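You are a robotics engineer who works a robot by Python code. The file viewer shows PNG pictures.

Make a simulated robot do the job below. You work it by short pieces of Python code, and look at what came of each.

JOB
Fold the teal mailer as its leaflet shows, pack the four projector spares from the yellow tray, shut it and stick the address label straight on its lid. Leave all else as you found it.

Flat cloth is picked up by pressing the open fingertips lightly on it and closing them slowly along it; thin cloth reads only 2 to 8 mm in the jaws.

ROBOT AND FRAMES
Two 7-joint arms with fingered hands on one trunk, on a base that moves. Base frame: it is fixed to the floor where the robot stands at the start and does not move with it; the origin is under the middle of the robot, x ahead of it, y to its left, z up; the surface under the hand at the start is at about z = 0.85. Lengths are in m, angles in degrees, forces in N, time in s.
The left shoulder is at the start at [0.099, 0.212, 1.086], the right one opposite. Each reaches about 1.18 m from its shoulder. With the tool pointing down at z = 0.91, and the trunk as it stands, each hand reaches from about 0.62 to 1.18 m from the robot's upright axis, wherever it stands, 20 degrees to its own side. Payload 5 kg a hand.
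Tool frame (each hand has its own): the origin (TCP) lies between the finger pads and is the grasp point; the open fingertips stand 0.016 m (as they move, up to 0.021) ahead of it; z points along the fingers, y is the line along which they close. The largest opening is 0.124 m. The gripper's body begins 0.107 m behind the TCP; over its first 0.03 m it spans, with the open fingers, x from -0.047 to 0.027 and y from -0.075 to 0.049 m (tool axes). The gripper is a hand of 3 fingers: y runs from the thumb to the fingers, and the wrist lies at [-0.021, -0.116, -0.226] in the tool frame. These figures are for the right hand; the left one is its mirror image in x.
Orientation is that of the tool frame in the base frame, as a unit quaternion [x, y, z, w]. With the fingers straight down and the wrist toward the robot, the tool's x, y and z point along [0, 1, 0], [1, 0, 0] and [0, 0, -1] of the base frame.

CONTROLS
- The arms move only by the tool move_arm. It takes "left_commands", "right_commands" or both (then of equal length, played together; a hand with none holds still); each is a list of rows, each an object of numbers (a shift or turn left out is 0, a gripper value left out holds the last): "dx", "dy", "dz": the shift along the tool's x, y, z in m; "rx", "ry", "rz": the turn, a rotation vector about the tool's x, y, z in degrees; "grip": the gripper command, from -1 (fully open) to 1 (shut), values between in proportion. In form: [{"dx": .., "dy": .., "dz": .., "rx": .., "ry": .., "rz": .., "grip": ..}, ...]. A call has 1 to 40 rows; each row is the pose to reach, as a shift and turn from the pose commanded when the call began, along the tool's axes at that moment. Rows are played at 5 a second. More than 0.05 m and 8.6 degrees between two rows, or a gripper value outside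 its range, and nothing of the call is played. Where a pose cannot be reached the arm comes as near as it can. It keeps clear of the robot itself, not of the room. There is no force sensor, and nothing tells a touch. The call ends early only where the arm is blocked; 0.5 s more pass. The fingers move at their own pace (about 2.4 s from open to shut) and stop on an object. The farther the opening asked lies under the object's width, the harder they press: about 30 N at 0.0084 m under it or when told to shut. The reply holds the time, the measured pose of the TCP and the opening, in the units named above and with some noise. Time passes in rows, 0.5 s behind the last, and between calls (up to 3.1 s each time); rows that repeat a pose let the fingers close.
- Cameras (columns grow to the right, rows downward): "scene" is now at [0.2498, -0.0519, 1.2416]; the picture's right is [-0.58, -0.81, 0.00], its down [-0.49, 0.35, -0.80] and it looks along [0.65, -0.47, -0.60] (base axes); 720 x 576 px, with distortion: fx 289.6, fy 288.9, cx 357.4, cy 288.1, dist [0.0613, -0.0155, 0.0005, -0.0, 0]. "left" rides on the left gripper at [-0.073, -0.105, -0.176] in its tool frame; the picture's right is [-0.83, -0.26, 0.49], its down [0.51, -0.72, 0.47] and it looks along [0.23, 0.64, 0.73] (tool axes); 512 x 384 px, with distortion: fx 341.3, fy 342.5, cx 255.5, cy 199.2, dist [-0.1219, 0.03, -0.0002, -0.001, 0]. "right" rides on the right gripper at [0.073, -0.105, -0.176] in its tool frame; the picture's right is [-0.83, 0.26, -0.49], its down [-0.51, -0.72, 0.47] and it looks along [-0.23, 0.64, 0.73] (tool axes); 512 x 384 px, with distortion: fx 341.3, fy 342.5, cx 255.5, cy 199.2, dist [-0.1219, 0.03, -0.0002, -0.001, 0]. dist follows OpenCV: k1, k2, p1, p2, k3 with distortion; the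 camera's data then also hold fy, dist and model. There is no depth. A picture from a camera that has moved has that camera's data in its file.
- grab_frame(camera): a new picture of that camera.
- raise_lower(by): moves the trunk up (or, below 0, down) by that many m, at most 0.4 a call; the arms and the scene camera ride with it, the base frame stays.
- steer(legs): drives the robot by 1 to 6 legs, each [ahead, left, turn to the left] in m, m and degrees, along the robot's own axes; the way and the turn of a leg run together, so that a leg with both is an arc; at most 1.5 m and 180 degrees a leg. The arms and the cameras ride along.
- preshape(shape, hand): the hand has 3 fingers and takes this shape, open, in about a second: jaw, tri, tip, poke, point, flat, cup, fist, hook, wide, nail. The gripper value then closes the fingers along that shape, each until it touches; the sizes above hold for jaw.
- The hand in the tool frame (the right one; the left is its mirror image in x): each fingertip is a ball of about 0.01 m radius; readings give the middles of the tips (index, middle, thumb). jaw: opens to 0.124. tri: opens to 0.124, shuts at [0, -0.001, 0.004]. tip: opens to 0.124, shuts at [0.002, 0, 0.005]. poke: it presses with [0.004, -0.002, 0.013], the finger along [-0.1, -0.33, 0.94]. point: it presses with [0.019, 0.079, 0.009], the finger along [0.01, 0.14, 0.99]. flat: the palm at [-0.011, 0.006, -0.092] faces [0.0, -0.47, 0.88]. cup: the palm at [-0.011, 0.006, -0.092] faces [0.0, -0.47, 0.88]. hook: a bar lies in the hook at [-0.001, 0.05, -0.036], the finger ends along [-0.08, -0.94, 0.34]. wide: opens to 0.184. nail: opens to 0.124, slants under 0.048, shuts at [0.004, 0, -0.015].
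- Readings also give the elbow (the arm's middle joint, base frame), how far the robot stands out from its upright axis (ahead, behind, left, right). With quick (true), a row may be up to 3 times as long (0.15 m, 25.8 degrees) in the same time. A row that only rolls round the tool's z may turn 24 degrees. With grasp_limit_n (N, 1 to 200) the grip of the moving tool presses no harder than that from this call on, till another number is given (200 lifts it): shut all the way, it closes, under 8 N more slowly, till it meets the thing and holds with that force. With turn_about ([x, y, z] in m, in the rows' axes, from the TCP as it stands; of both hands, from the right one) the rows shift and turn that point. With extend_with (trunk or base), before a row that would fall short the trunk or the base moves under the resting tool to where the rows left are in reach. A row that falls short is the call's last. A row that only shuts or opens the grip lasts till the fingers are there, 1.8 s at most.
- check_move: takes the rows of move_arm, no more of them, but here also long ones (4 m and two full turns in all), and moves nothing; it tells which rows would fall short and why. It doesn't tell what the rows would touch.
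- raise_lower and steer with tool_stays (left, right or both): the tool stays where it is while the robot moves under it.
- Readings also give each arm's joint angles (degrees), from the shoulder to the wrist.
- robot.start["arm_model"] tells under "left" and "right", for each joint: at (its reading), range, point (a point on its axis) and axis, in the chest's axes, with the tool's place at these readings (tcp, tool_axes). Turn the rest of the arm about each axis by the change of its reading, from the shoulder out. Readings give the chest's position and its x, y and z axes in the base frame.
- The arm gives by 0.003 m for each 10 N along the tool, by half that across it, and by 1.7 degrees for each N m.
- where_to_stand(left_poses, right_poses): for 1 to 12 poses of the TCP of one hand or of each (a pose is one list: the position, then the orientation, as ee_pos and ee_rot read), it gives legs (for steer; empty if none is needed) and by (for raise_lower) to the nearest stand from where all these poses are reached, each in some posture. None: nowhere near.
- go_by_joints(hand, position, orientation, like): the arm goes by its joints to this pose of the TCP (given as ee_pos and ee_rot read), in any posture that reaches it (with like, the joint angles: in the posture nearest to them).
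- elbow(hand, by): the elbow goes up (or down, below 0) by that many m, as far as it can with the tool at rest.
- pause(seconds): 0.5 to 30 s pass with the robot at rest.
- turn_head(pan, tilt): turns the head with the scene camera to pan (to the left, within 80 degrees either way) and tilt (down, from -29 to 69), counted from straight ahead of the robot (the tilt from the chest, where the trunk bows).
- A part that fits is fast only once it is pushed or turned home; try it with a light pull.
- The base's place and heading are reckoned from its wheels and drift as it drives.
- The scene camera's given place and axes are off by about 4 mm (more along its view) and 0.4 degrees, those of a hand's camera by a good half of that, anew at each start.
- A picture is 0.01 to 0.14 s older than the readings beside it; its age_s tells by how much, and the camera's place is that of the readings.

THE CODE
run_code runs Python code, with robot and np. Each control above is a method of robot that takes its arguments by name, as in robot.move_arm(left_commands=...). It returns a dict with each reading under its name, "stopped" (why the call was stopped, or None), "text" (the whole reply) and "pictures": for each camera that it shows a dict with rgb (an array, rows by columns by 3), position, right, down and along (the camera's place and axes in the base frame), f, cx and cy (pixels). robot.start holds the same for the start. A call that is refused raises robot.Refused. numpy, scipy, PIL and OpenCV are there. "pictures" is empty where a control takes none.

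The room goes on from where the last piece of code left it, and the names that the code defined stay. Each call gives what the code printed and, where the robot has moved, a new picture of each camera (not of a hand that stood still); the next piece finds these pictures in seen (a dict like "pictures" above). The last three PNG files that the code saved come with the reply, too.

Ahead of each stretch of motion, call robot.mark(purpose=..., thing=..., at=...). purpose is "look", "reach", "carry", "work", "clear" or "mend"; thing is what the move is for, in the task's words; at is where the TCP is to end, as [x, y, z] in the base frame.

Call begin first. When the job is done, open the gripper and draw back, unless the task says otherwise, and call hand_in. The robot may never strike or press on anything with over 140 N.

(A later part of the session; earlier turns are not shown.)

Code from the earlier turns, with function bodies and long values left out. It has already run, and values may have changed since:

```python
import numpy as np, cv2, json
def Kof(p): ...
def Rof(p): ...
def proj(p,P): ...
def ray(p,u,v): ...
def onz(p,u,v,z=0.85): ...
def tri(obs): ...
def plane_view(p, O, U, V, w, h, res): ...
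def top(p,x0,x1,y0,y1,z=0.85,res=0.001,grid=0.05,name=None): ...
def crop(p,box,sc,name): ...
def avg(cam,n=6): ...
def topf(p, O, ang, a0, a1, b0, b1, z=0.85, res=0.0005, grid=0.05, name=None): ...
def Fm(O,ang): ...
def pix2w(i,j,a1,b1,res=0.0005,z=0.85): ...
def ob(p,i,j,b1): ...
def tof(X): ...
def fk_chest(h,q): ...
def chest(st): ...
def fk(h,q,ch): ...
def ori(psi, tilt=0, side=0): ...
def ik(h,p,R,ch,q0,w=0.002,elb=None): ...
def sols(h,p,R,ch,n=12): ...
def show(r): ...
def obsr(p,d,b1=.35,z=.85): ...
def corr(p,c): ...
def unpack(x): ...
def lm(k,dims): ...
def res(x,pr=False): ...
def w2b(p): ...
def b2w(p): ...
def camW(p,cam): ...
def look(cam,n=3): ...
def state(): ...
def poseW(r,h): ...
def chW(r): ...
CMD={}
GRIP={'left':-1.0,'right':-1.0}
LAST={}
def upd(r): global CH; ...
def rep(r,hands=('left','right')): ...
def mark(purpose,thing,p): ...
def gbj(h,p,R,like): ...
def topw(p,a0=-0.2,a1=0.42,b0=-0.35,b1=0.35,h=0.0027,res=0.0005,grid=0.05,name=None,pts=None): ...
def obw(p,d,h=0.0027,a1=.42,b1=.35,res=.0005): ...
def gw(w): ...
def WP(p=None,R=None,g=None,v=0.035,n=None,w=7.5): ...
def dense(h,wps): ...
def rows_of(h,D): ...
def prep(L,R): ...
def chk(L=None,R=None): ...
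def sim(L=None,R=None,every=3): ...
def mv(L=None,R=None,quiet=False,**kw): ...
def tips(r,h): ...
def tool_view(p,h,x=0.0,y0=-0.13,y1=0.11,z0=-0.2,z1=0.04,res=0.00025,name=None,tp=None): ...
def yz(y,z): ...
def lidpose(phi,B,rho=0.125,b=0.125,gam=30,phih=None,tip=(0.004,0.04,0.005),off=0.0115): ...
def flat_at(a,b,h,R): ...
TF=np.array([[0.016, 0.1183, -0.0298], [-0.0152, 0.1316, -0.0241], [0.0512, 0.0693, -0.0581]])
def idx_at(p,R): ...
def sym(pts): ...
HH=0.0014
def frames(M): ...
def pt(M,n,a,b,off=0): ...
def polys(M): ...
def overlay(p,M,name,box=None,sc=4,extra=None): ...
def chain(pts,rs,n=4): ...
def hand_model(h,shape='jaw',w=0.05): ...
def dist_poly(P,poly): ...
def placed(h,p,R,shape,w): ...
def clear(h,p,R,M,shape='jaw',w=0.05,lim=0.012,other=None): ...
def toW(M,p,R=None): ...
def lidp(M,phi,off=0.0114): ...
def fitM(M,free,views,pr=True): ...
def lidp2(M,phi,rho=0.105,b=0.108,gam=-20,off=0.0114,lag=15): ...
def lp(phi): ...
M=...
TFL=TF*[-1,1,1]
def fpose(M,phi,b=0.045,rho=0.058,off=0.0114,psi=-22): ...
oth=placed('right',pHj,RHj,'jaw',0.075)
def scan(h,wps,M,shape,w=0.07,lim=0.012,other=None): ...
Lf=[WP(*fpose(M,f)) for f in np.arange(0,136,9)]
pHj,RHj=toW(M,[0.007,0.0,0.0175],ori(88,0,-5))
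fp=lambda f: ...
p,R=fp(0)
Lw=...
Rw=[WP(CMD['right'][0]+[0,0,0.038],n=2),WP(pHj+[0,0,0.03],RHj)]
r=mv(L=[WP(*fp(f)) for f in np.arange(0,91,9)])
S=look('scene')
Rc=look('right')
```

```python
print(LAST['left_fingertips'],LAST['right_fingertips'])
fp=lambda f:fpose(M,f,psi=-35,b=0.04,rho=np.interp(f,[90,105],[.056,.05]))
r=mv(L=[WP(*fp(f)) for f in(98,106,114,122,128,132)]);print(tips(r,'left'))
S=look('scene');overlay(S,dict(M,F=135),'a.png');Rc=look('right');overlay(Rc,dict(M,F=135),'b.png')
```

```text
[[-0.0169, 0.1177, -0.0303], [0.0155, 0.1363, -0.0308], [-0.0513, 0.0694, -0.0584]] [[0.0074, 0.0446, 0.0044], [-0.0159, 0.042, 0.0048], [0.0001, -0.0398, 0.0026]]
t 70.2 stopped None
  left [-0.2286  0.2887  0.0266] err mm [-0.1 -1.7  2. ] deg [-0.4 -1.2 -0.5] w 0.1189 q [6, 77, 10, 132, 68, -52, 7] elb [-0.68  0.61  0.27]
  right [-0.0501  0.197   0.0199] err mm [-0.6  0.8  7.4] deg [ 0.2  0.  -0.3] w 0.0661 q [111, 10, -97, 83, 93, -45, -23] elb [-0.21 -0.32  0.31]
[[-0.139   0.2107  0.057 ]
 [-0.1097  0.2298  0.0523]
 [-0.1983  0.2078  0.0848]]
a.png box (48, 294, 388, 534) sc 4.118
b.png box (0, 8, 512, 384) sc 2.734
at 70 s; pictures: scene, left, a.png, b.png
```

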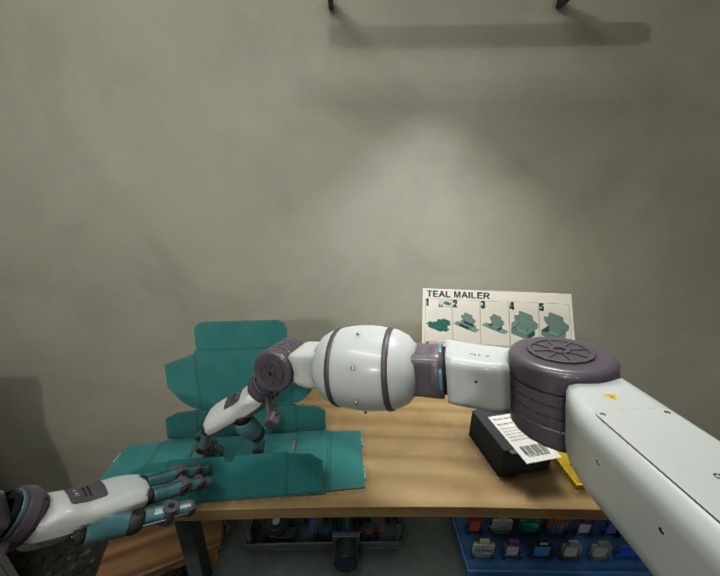

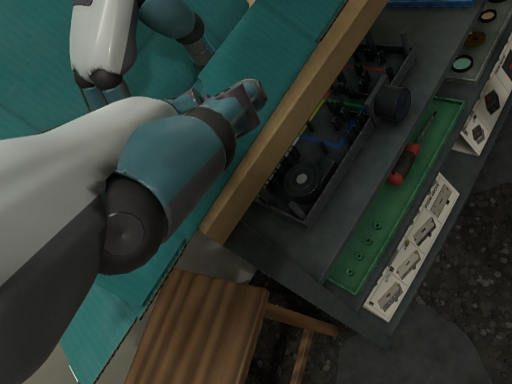

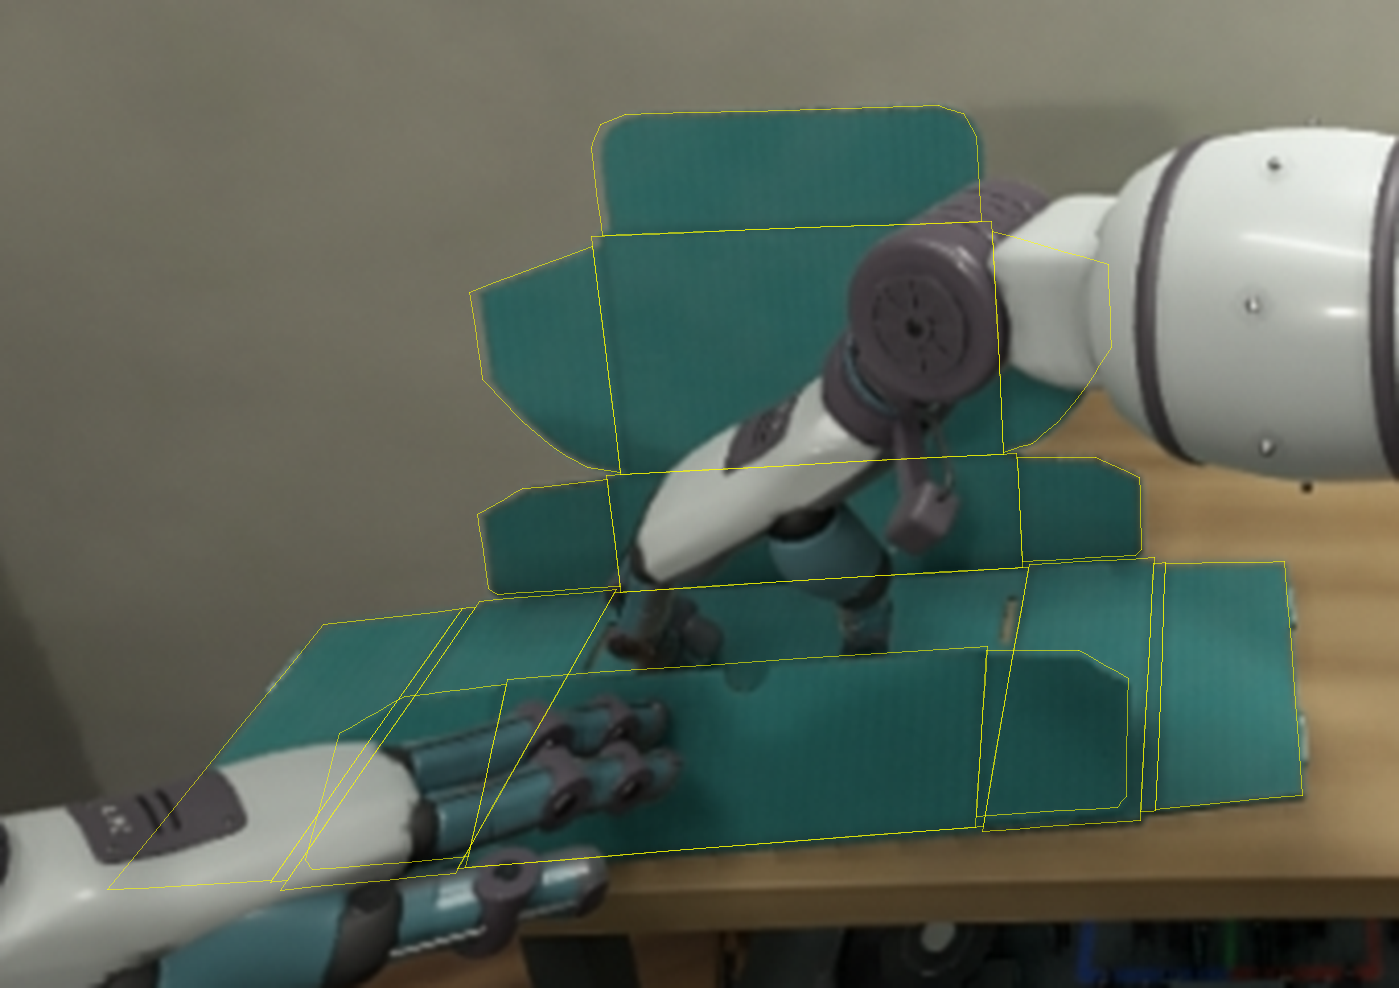

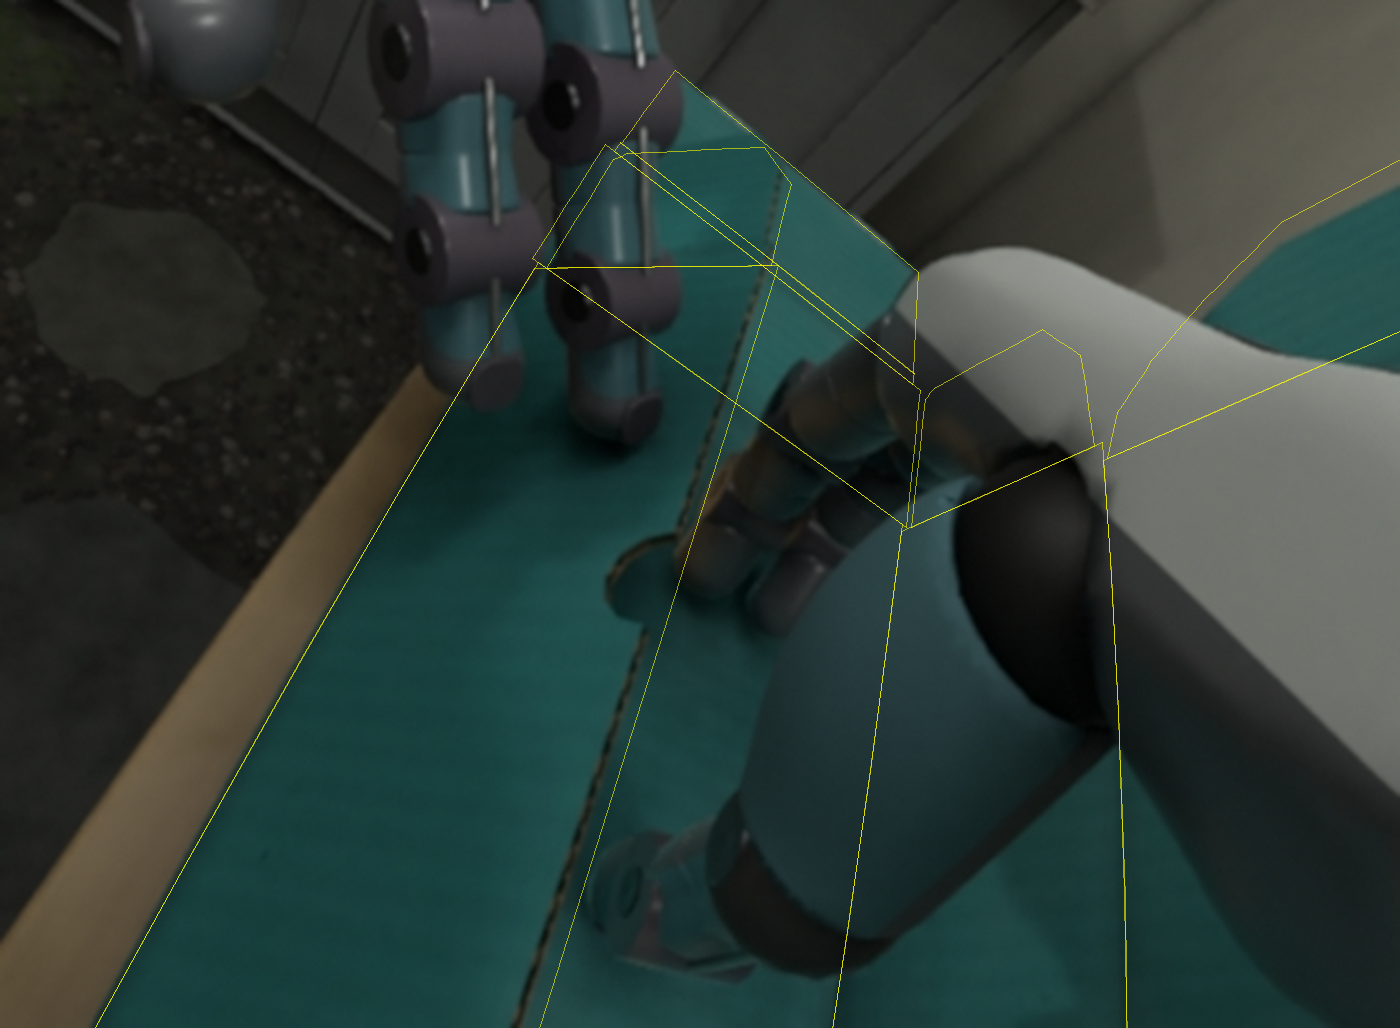

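```python
def ztip(w): return np.interp(w,[0,0.124,0.15,0.184],[0.005,0.0035,-0.004,-0.02])
def earpose(M,h,al,w=None,out=0.0,rho=0.052,side=58):
    sg=1 if h=='left' else -1;a_=np.radians(al)
    A=0.0765-rho*np.sin(a_)+0.0114*np.cos(a_);b=0.113+rho*np.cos(a_)+0.0114*np.sin(a_)
    if w is None: w=max(2*A-0.02,0.032)
    R=ori(0,0,-sg*side);c=np.array([0.003,sg*(b+out),0.040+out*0.5])
    p,R=toW(M,c-R@[0,0,ztip(w)],R);return p,R,float(np.clip(1-w/0.092,-1,1))
M.update(F=88,K=82)
pl,Rl,_=earpose(M,'left',0,w=0.184,out=0.06);pr,Rr,_=earpose(M,'right',0,w=0.184,out=0.06)
Lw0=[WP(*fp(139)),WP(n=2)]+[WP(*fp(f)) for f in(128,114,100,86)]
Lw=Lw0+[WP(fp(80)[0]+[-0.01,0.06,0.03],fp(80)[1]),WP(pl+[-0.07,0.03,0.02],Rl,v=0.045),WP(pl)]
Rw=[WP(n=6),WP(pHj+[0,0,0.03],n=2),WP(pHj+[0,-0.05,0.10]),WP(pr+[0,0.03,0.05],Rr,v=0.045),WP(pr)]
scan('left',Lw,M,'flat');scan('right',Rw,M,'jaw')
print(clear('left',pl,Rl,M,'jaw',0.184),clear('right',pr,Rr,M,'jaw',0.184))
sim(Lw,Rw);chk(Lw,Rw)
```

```text
left 0 [('index', 'F', -8), ('middle', 'F', -7)]
left 1 [('index', 'F', -8), ('middle', 'F', -7)]
left 2 [('index', 'F', -8), ('middle', 'F', -7)]
left 3 [('index', 'F', -6), ('middle', 'F', -9)]
left 4 [('index', 'F', 6), ('middle', 'F', -9)]
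left 5 [('middle', 'F', -11)]
left 6 [('middle', 'F', 2)]
left 7 [('middle', 'F', 8)]
left 9 [('middle', 'F', 6), ('middle', 'eFL', 6)]
right 0 [('index', 'base', -6), ('index', 'table', -3), ('middle', 'base', -4), ('middle', 'table', -1), ('thumb', 'base', -4), ('thumb', 'table', -1)]
right 1 [('index', 'base', -6), ('index', 'table', -3), ('middle', 'base', -4), ('middle', 'table', -1), ('thumb', 'base', -4), ('thumb', 'table', -1)]
right 2 [('index', 'base', -6), ('index', 'table', -3), ('middle', 'base', -4), ('middle', 'table', -1), ('thumb', 'base', -4), ('thumb', 'table', -1)]
right 3 [('index', 'base', -6), ('index', 'table', -3), ('middle', 'base', -4), ('middle', 'table', -1), ('thumb', 'base', -4), ('thumb', 'table', -1)]
right 4 [('index', 'base', -6), ('index', 'table', -3), ('middle', 'base', -4), ('middle', 'table', -1), ('thumb', 'base', -4), ('thumb', 'table', -1)]
right 5 [('index', 'base', -6), ('index', 'table', -3), ('middle', 'base', -4), ('middle', 'table', -1), ('thumb', 'base', -4), ('thumb', 'table', -1)]
right 6 [('index', 'base', 11)]
right 18 [('middle', 'wR', 12)]
right 19 [('middle', 'wR', 9)]
right 20 [('middle', 'wR', 7)]
right 21 [('middle', 'wR', 6)]
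[] []
left 0 [-0.224  0.291  0.023] [ 13.  77.   3. 130.  68. -54.   8.] e 0.0 0.0 elb [-0.67  0.62  0.27] wr [-0.3   0.37  0.25]
left 3 [-0.231  0.29   0.023] [  6.  74.  10. 132.  67. -54.   6.] e 0.0 0.0 elb [-0.69  0.61  0.25] wr [-0.32  0.37  0.25]
left 6 [-0.261  0.284  0.004] [ -9.  58.  24. 135.  66. -46.  -7.] e 0.0 0.0 elb [-0.79  0.56  0.17] wr [-0.39  0.39  0.2 ]
left 9 [-0.26   0.352  0.033] [-13.  56.  36. 128.  85. -50. -18.] e 0.0 0.0 elb [-0.82  0.56  0.17] wr [-0.39  0.47  0.22]
left 12 [-0.213  0.383  0.051] [ -4.  60.  32. 116. 100. -51. -10.] e 0.0 0.0 elb [-0.77  0.57  0.17] wr [-0.33  0.54  0.21]
left 15 [-0.166  0.413  0.068] [  5.  62.  24. 104. 113. -53.  -2.] e 0.0 0.0 elb [-0.73  0.58  0.17] wr [-0.29  0.6   0.2 ]
left 18 [-0.111  0.423  0.073] [ 18.  63.  12.  94. 118. -54.   5.] e 0.0 0.0 elb [-0.68  0.58  0.16] wr [-0.24  0.62  0.17]
left 21 [-0.065  0.403  0.059] [ 30.  60.   2.  90. 115. -53.   6.] e 0.0 0.0 elb [-0.63  0.57  0.15] wr [-0.19  0.6   0.16]
left 24 [-0.065  0.403  0.059] [ 30.  60.   2.  90. 115. -53.   6.] e 0.0 0.0 elb [-0.63  0.57  0.15] wr [-0.19  0.6   0.16]
left 26 [-0.065  0.403  0.059] [ 30.  60.   2.  90. 115. -53.   6.] e 0.0 0.0 elb [-0.63  0.57  0.15] wr [-0.19  0.6   0.16]
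right 0 [-0.05   0.196  0.012] [110.  10. -97.  82.  93. -45. -24.] e 0.0 0.0 elb [-0.21 -0.32  0.31] wr [-0.05  0.08  0.24]
right 3 [-0.05   0.196  0.012] [110.  10. -97.  82.  93. -45. -24.] e 0.0 0.0 elb [-0.21 -0.32  0.31] wr [-0.05  0.08  0.24]
right 6 [-0.05   0.196  0.03 ] [111.  10. -96.  83.  94. -46. -24.] e 0.0 0.0 elb [-0.21 -0.33  0.32] wr [-0.05  0.08  0.26]
right 9 [-0.05   0.163  0.094] [115.  15. -94.  88.  97. -49. -23.] e 0.0 0.0 elb [-0.21 -0.36  0.36] wr [-0.05  0.05  0.32]
right 12 [-0.049  0.128  0.116] [114.  21. -92.  92.  98. -45. -13.] e 0.0 0.0 elb [-0.22 -0.42  0.35] wr [-0.04 -0.01  0.33]
right 15 [-0.048  0.1    0.115] [112.  29. -92.  97.  95. -36.   6.] e 0.0 0.0 elb [-0.25 -0.47  0.33] wr [-0.05 -0.08  0.3 ]
right 18 [-0.047  0.073  0.113] [109.  35. -92. 102.  85. -27.  33.] e 0.0 0.0 elb [-0.28 -0.52  0.31] wr [-0.08 -0.13  0.26]
right 21 [-0.046  0.045  0.111] [ 98.  40. -83. 108.  62. -27.  66.] e 0.0 0.0 elb [-0.32 -0.56  0.25] wr [-0.11 -0.17  0.23]
right 24 [-0.045  0.017  0.109] [ 83.  43. -69. 114.  43. -34.  94.] e 0.0 0.0 elb [-0.37 -0.58  0.18] wr [-0.15 -0.19  0.21]
right 26 [-0.045 -0.013  0.059] [ 80.  45. -71. 112.  43. -28.  92.] e 0.0 0.0 elb [-0.39 -0.59  0.17] wr [-0.15 -0.22  0.16]
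27 rows: every row is in reach
left fingertips at the last pose, as now bent (base frame): [[0.919, 0.2, 0.939], [0.935, 0.208, 0.91], [0.873, 0.218, 0.984]]
right fingertips at the last pose, as now bent (base frame): [[0.729, -0.188, 0.914], [0.725, -0.199, 0.894], [0.645, -0.168, 0.907]]
at 70 s; pictures: scene
```

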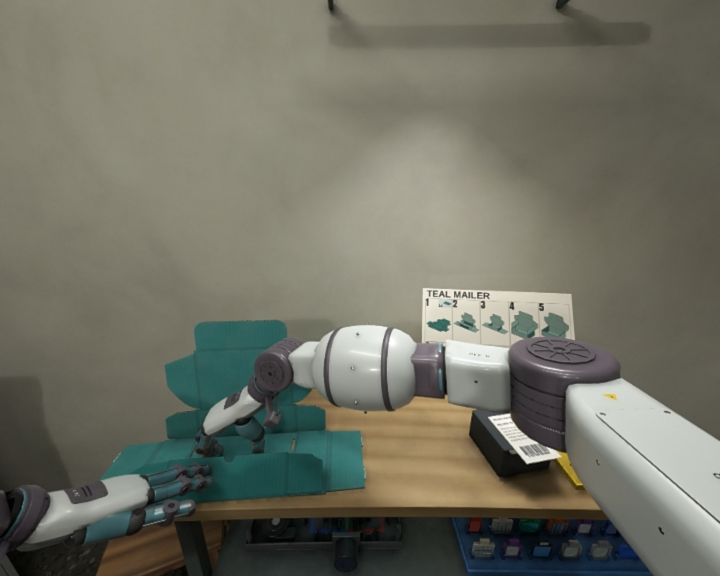

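```python
Lw=Lw0+[WP(fp(76)[0]+[-0.02,0.06,0.03],fp(80)[1]),WP(pl+[-0.07,0.04,0.02],Rl,v=0.045),WP(pl)]
Rw=[WP(n=6),WP(pHj+[0,0,0.03],n=2),WP(pHj+[-0.005,-0.05,0.10]),WP(pr+[-0.02,0.02,0.05],Rr,v=0.045),WP(pr)]
r=mv(Lw[:6],Rw[:1],quiet=True)
mark('reach','ears of the mailer',pl)
r=mv(Lw[6:],Rw[1:])
for h in('left','right'):
    r=robot.preshape(shape='wide',hand=h);upd(r);GRIP[h]=-1.0
rep(r);print(r['left_fingertips'],r['right_fingertips'])
S=look('scene');overlay(S,M,'a.png');Rc=look('right');overlay(Rc,M,'b.png');Lc=look('left');overlay(Lc,M,'c.png')
```

```text
t 77.4 stopped None
  left [-0.0656  0.4027  0.0594] err mm [-0.8 -0.2 -0. ] deg [-0.1  0.2 -0.2] w 0.1189 q [30, 67, -5, 90, 124, -48, 2] elb [-0.63  0.59  0.19]
  right [-0.0453 -0.0142  0.0574] err mm [-0.1 -1.5 -2. ] deg [-0.2  0.1 -0.2] w 0.0699 q [82, 46, -74, 112, 41, -27, 95] elb [-0.38 -0.6   0.18]
t 79.4 stopped None
  left [-0.0655  0.4026  0.0595] err mm [-0.7 -0.3  0.1] deg [-0.1  0.1 -0.2] w 0.1839 q [30, 67, -5, 90, 124, -48, 2] elb [-0.63  0.59  0.19]
  right [-0.0452 -0.0143  0.0574] err mm [-0.  -1.6 -2. ] deg [-0.2 -0.1 -0.1] w 0.1768 q [82, 46, -74, 112, 41, -27, 95] elb [-0.38 -0.6   0.18]
[[-0.0084, 0.1006, -0.0191], [0.0149, 0.1017, -0.018], [-0.0005, -0.1024, -0.0187]] [[0.0086, 0.1006, -0.0193], [-0.0161, 0.0989, -0.0165], [-0.0021, -0.1018, -0.0181]]
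a.png box (48, 293, 389, 535) sc 4.106
b.png box (0, 0, 402, 384) sc 2.865
c.png box (106, 0, 512, 384) sc 2.865
at 80 s; pictures: scene, right, left, a.png, b.png, c.png
```

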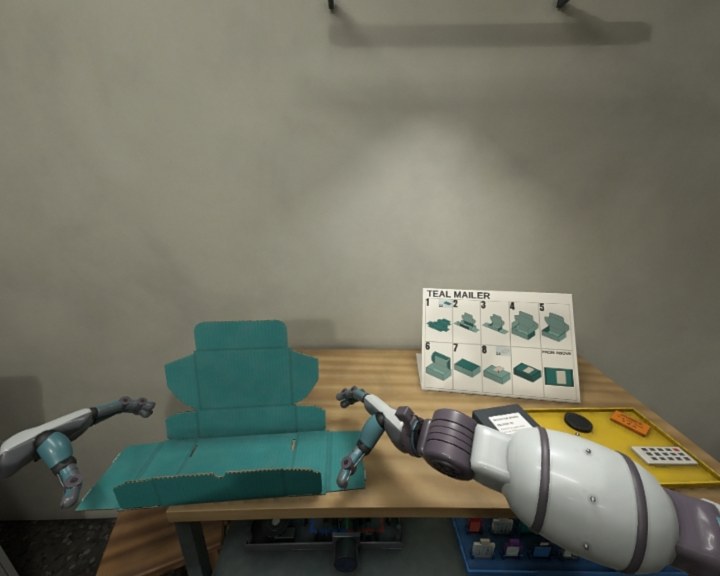

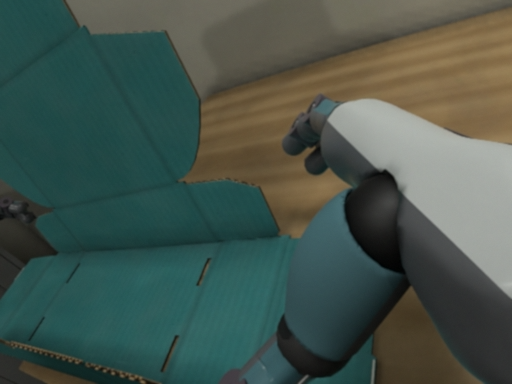

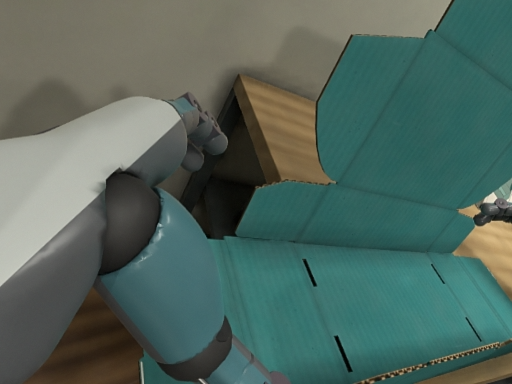

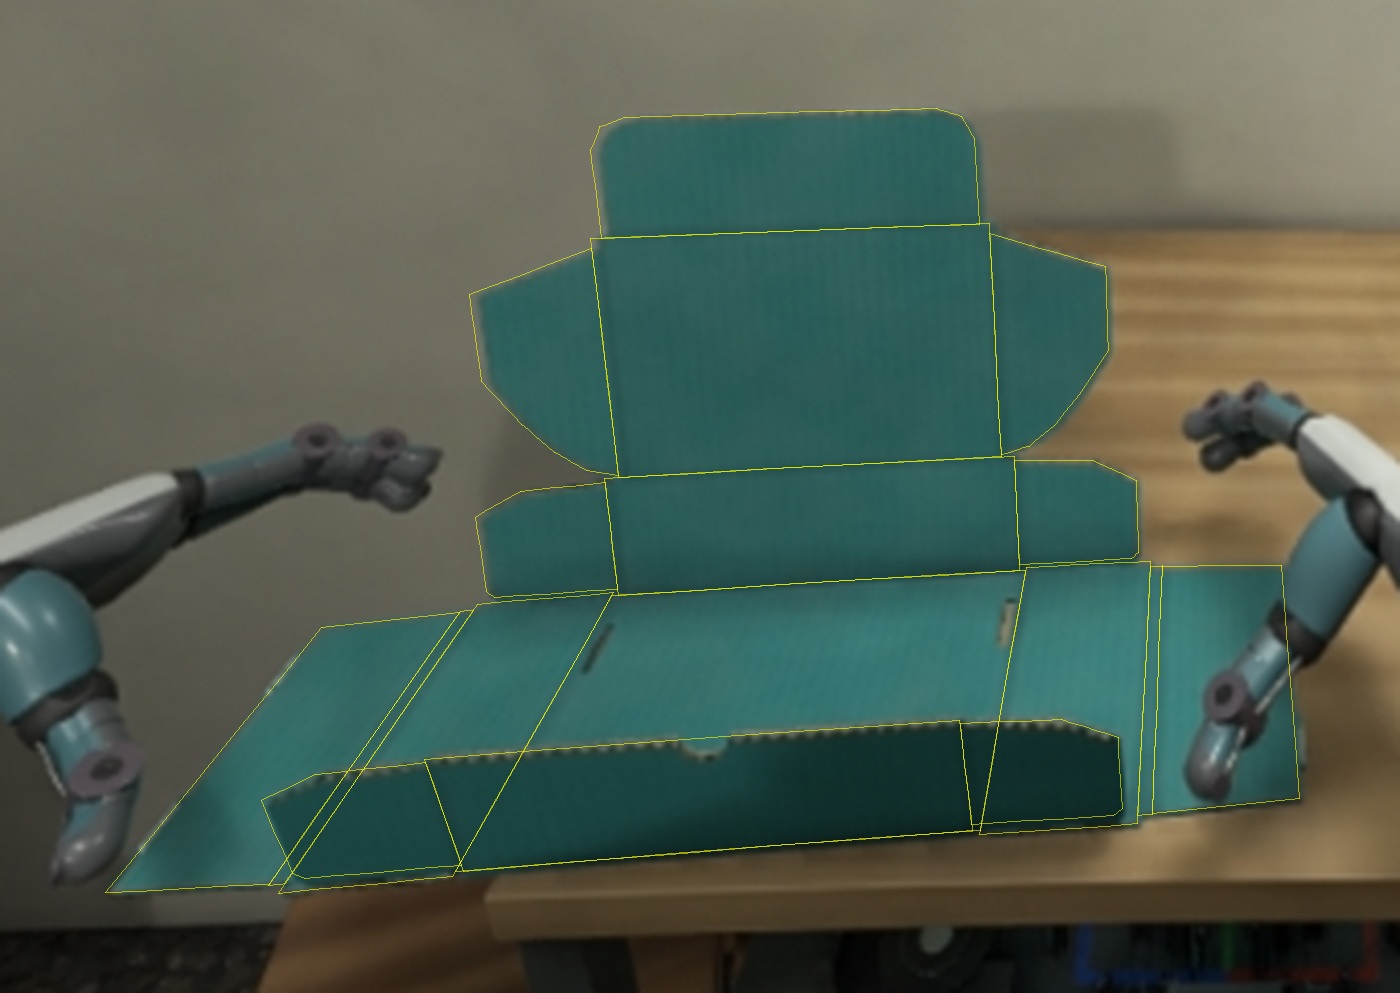

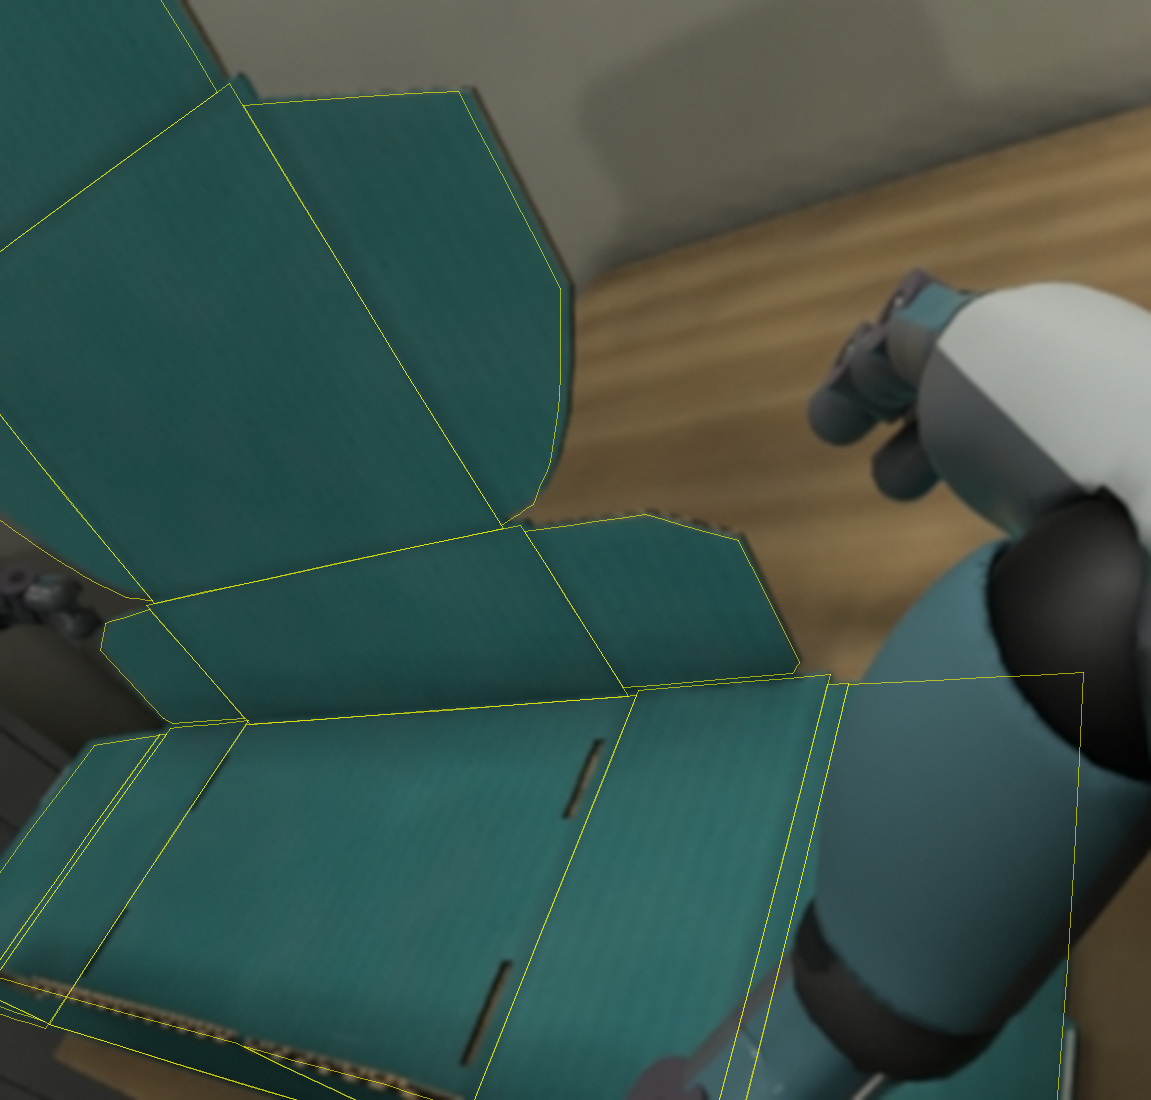

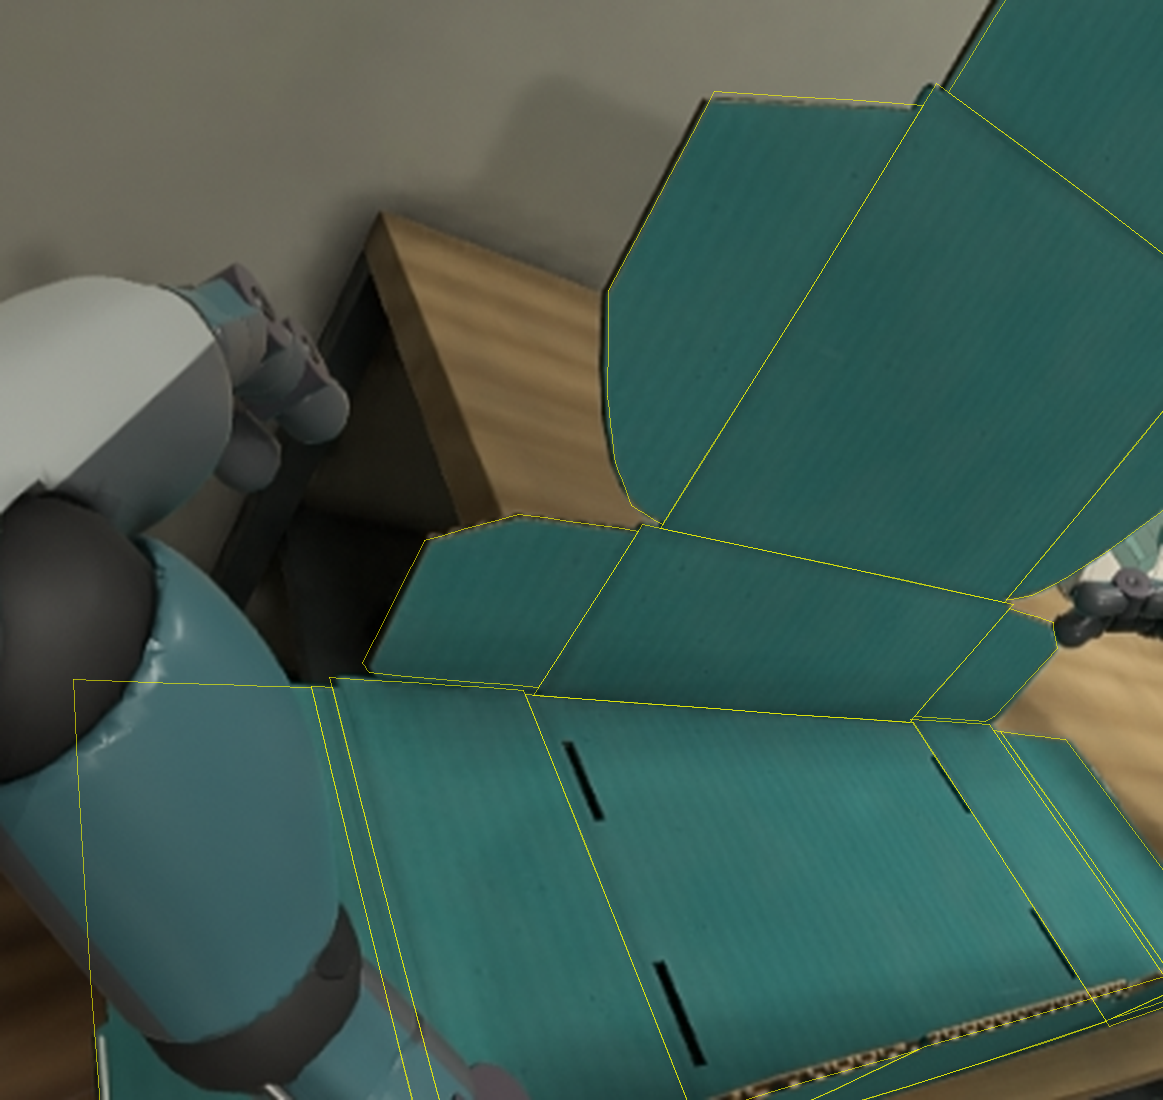

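```python
def resync(h,r=None):
    p,R=poseW(r or LAST,h);CMD[h]=(p,CMD[h][1])
resync('right')
M.update(b=0.1945,F=88.5)
def EW(h,al,**k):
    p,R,g=earpose(M,h,al,**k);return WP(p,R,g)
als=[0,6,12,18,24,30,36,43,50,58,66]
W={h:[EW(h,0,w=0.184,out=0.03),EW(h,0,w=0.178),EW(h,0,w=0.166)]+[EW(h,a) for a in als] for h in('left','right')}
for a in(0,30,60,90,110,132):
    m=dict(M,eFL=a,eKL=a,eFR=a,eKR=a);p,R,g=earpose(M,'left',a);print(a,round((1-g)*.092,3),clear('left',p,R,m,'jaw',(1-g)*.092))
mark('work','fold the four ears in',earpose(M,'left',132)[0])
r=mv(W['left'],W['right']);print(r['left_fingertips'],r['right_fingertips'])
m=dict(M,eFL=66,eKL=66,eFR=66,eKR=66)
S=look('scene');overlay(S,m,'a.png');Rc=look('right');overlay(Rc,m,'b.png');Lc=look('left');overlay(Lc,m,'c.png')
```

```text
0 0.156 [('index', 'eKL', -6), ('middle', 'eKL', 3), ('thumb', 'eFL', -9)]
30 0.101 [('index', 'eKL', -4), ('middle', 'eKL', 6), ('thumb', 'eFL', -1)]
60 0.054 [('index', 'eKL', -5), ('middle', 'eKL', 8), ('thumb', 'eFL', 0)]
90 0.032 [('index', 'eKL', -5), ('middle', 'eKL', 8), ('thumb', 'eFL', 1)]
110 0.032 [('index', 'eKL', -5), ('middle', 'eKL', 6), ('thumb', 'eFL', 0)]
132 0.04 [('index', 'eKL', -4), ('middle', 'eKL', 4), ('thumb', 'eFL', 1)]
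t 83.2 stopped None
  left [-0.0618  0.3437  0.0421] err mm [ 0.2  0.9 -0.2] deg [-0.1  0.1 -0.2] w 0.1626 q [32, 65, -9, 96, 119, -42, 6] elb [-0.63  0.58  0.18]
  right [-0.0474  0.0471  0.0458] err mm [0.7 0.6 3.5] deg [-0.2 -0.1 -0.1] w 0.1072 q [79, 39, -71, 110, 34, -31, 98] elb [-0.37 -0.55  0.14]
[[-0.0092, 0.0844, -0.0047], [0.0154, 0.085, -0.0039], [0.0003, -0.0919, -0.0099]] [[0.0083, 0.0536, 0.0083], [-0.0148, 0.06, 0.0065], [0.0003, -0.0617, 0.0046]]
a.png box (48, 293, 389, 535) sc 4.106
b.png box (0, 0, 512, 384) sc 2.734
c.png box (0, 0, 512, 384) sc 2.734
at 85 s; pictures: scene, right, left, a.png, b.png, c.png
```

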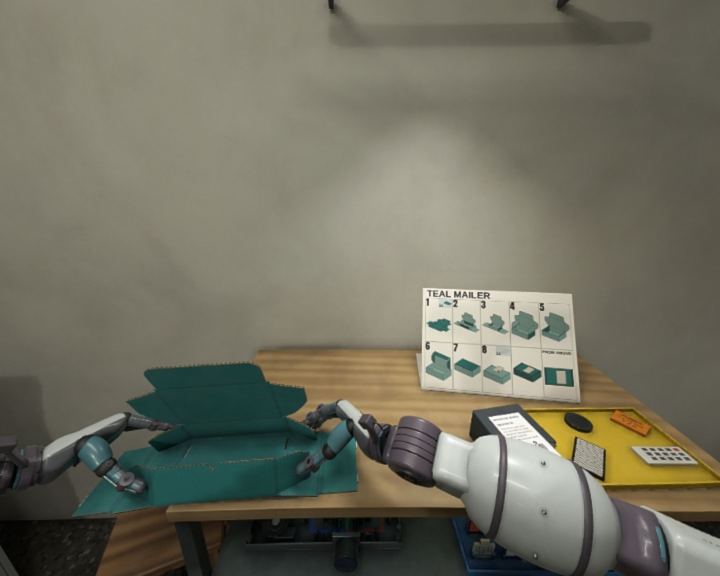

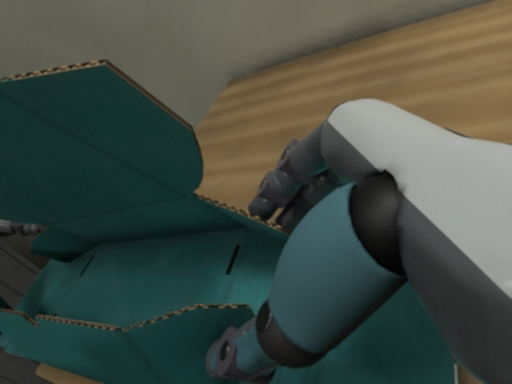

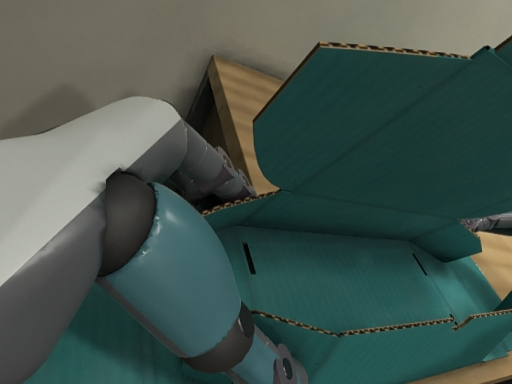

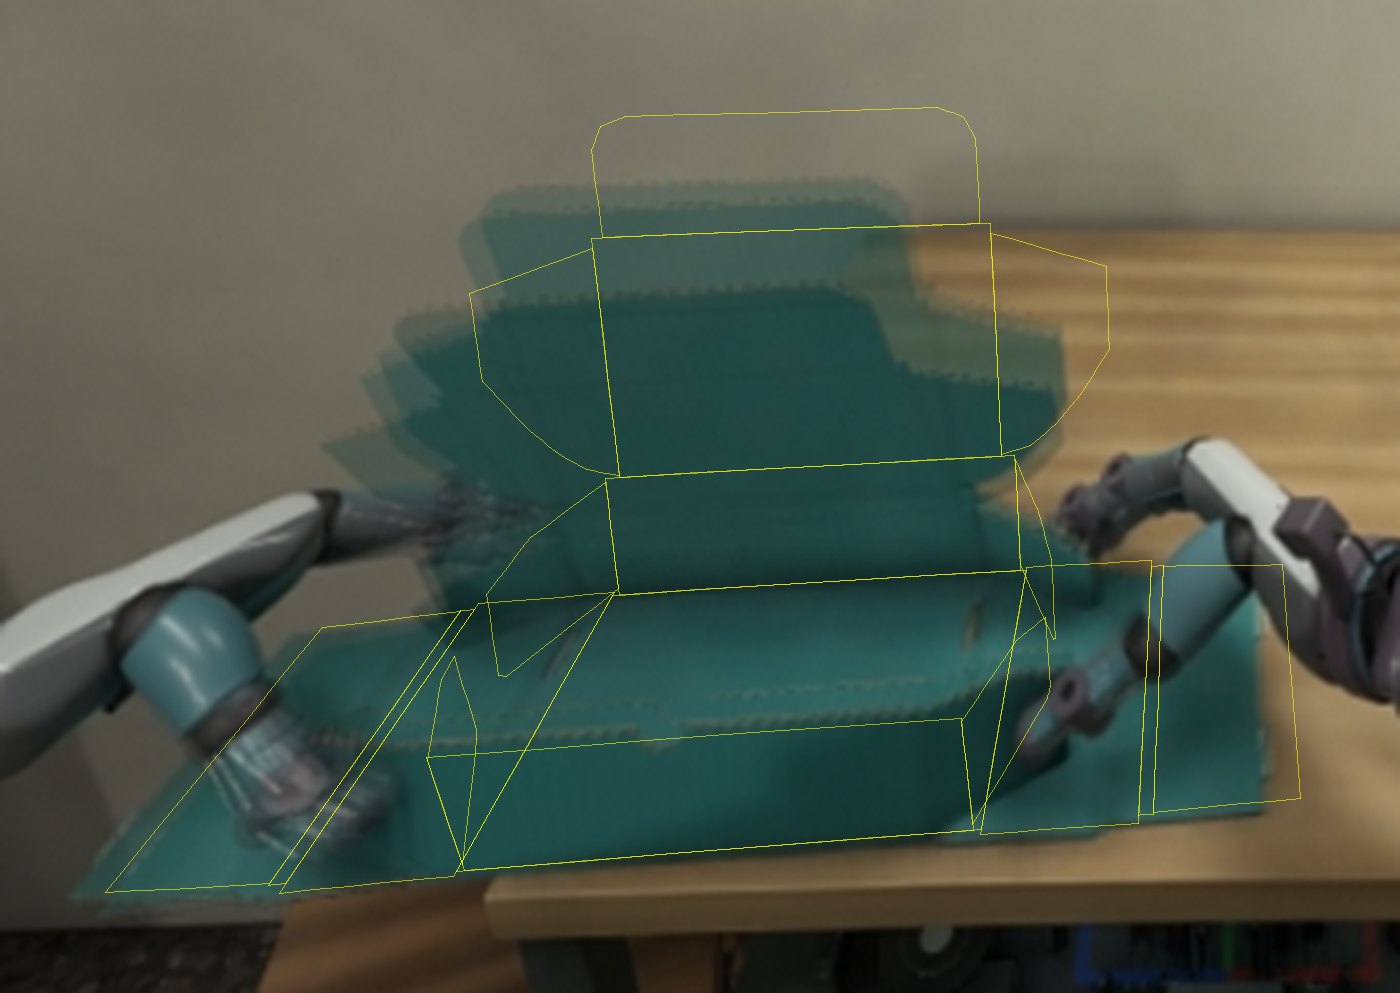

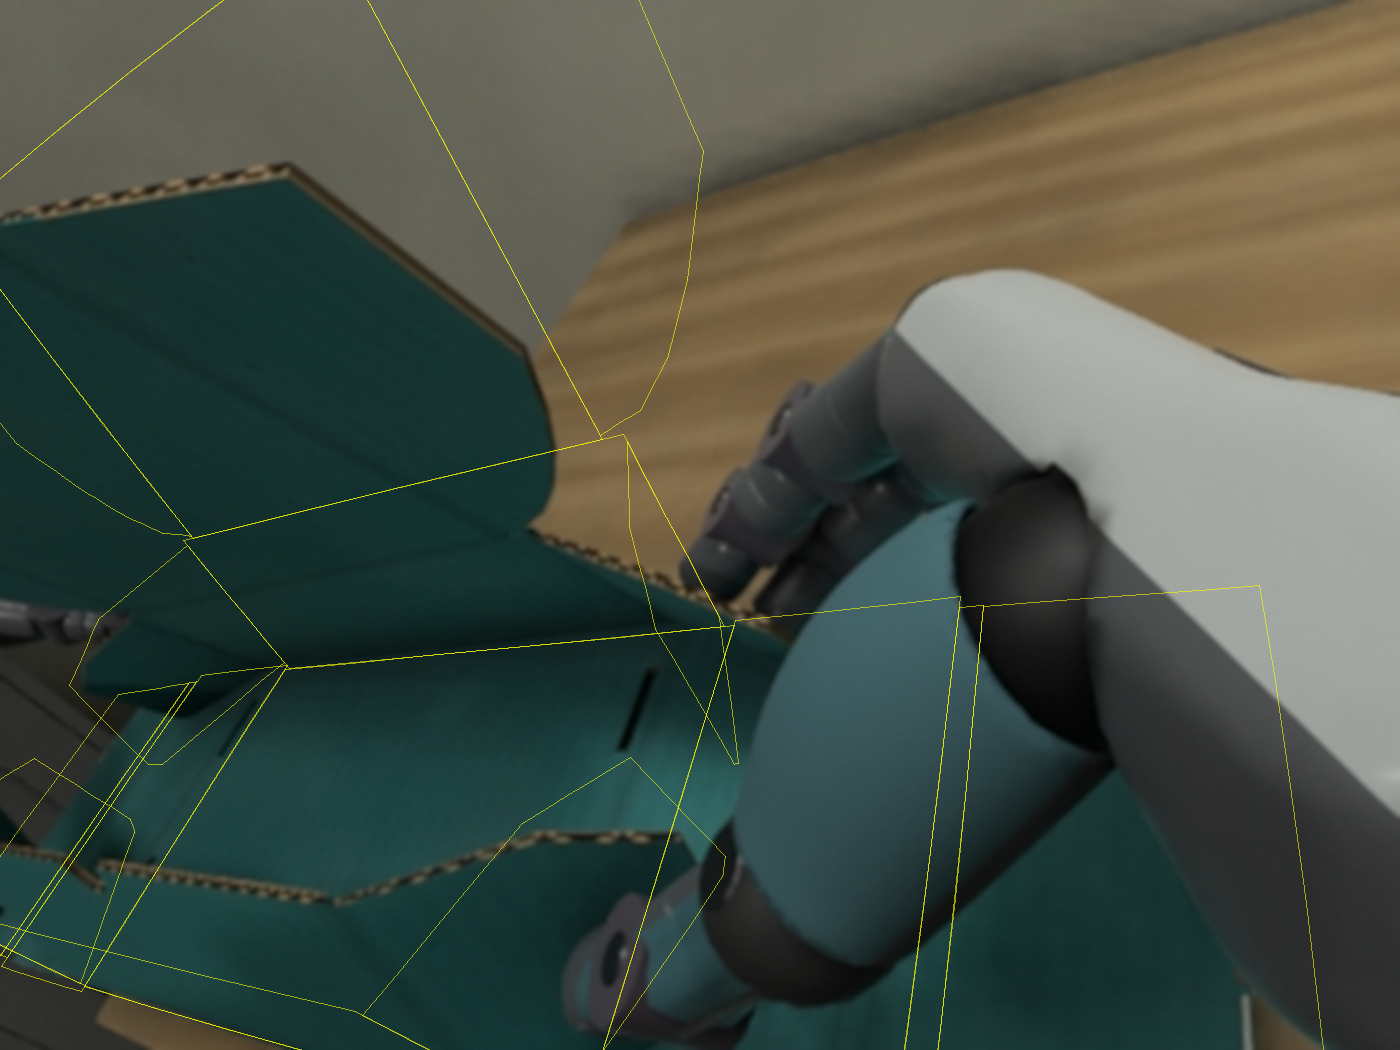

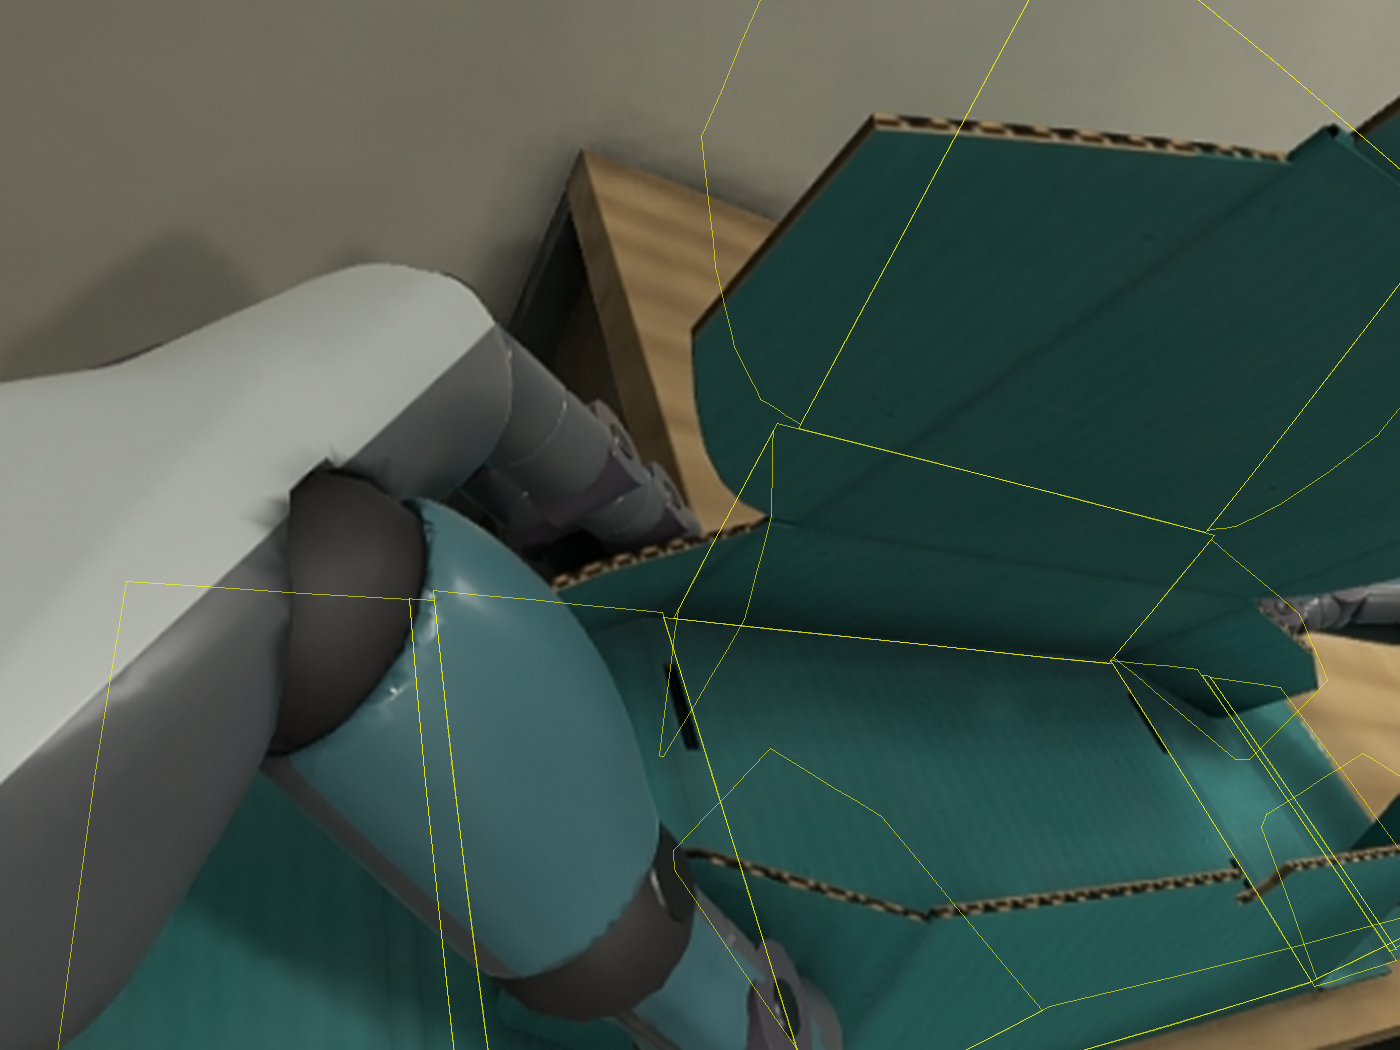

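```python
r=robot.pause(seconds=0.5);rep(r);print(r['left_fingertips'],r['right_fingertips']);print(tips(r,'left'),tips(r,'right'))
m=dict(M,b=0.212,K=108,F=103,eFL=28,eKL=28,eFR=35,eKR=30)
S=look('scene');overlay(S,m,'a.png');Rc=look('right');overlay(Rc,m,'b.png');Lc=look('left');overlay(Lc,m,'c.png')
```

```text
t 85.9 stopped None
  left [-0.0622  0.344   0.0424] err mm [-0.2  1.2  0.1] deg [-0.1  0.1 -0.2] w 0.1063 q [31, 66, -9, 96, 119, -42, 6] elb [-0.63  0.58  0.18]
  right [-0.0475  0.0461  0.0444] err mm [ 0.5 -0.4  2.1] deg [-0.1 -0.   0.2] w 0.083 q [79, 39, -71, 110, 34, -31, 98] elb [-0.37 -0.55  0.14]
[[-0.0085, 0.0583, 0.0047], [0.0153, 0.0597, 0.0045], [-0.0007, -0.0681, 0.0026]] [[0.0085, 0.0464, 0.0049], [-0.0155, 0.0481, 0.005], [0.0001, -0.055, 0.0042]]
[[-0.0035  0.3381  0.047 ]
 [-0.0027  0.3509  0.0269]
 [-0.1301  0.3384  0.0417]] [[-0.0016  0.057   0.049 ]
 [ 0.0007  0.0445  0.0286]
 [-0.1026  0.0469  0.0422]]
a.png box (38, 330, 380, 535) sc 4.094
b.png box (0, 0, 472, 384) sc 2.865
c.png box (0, 0, 512, 384) sc 2.734
at 86 s; pictures: scene, right, a.png, b.png, c.png
```

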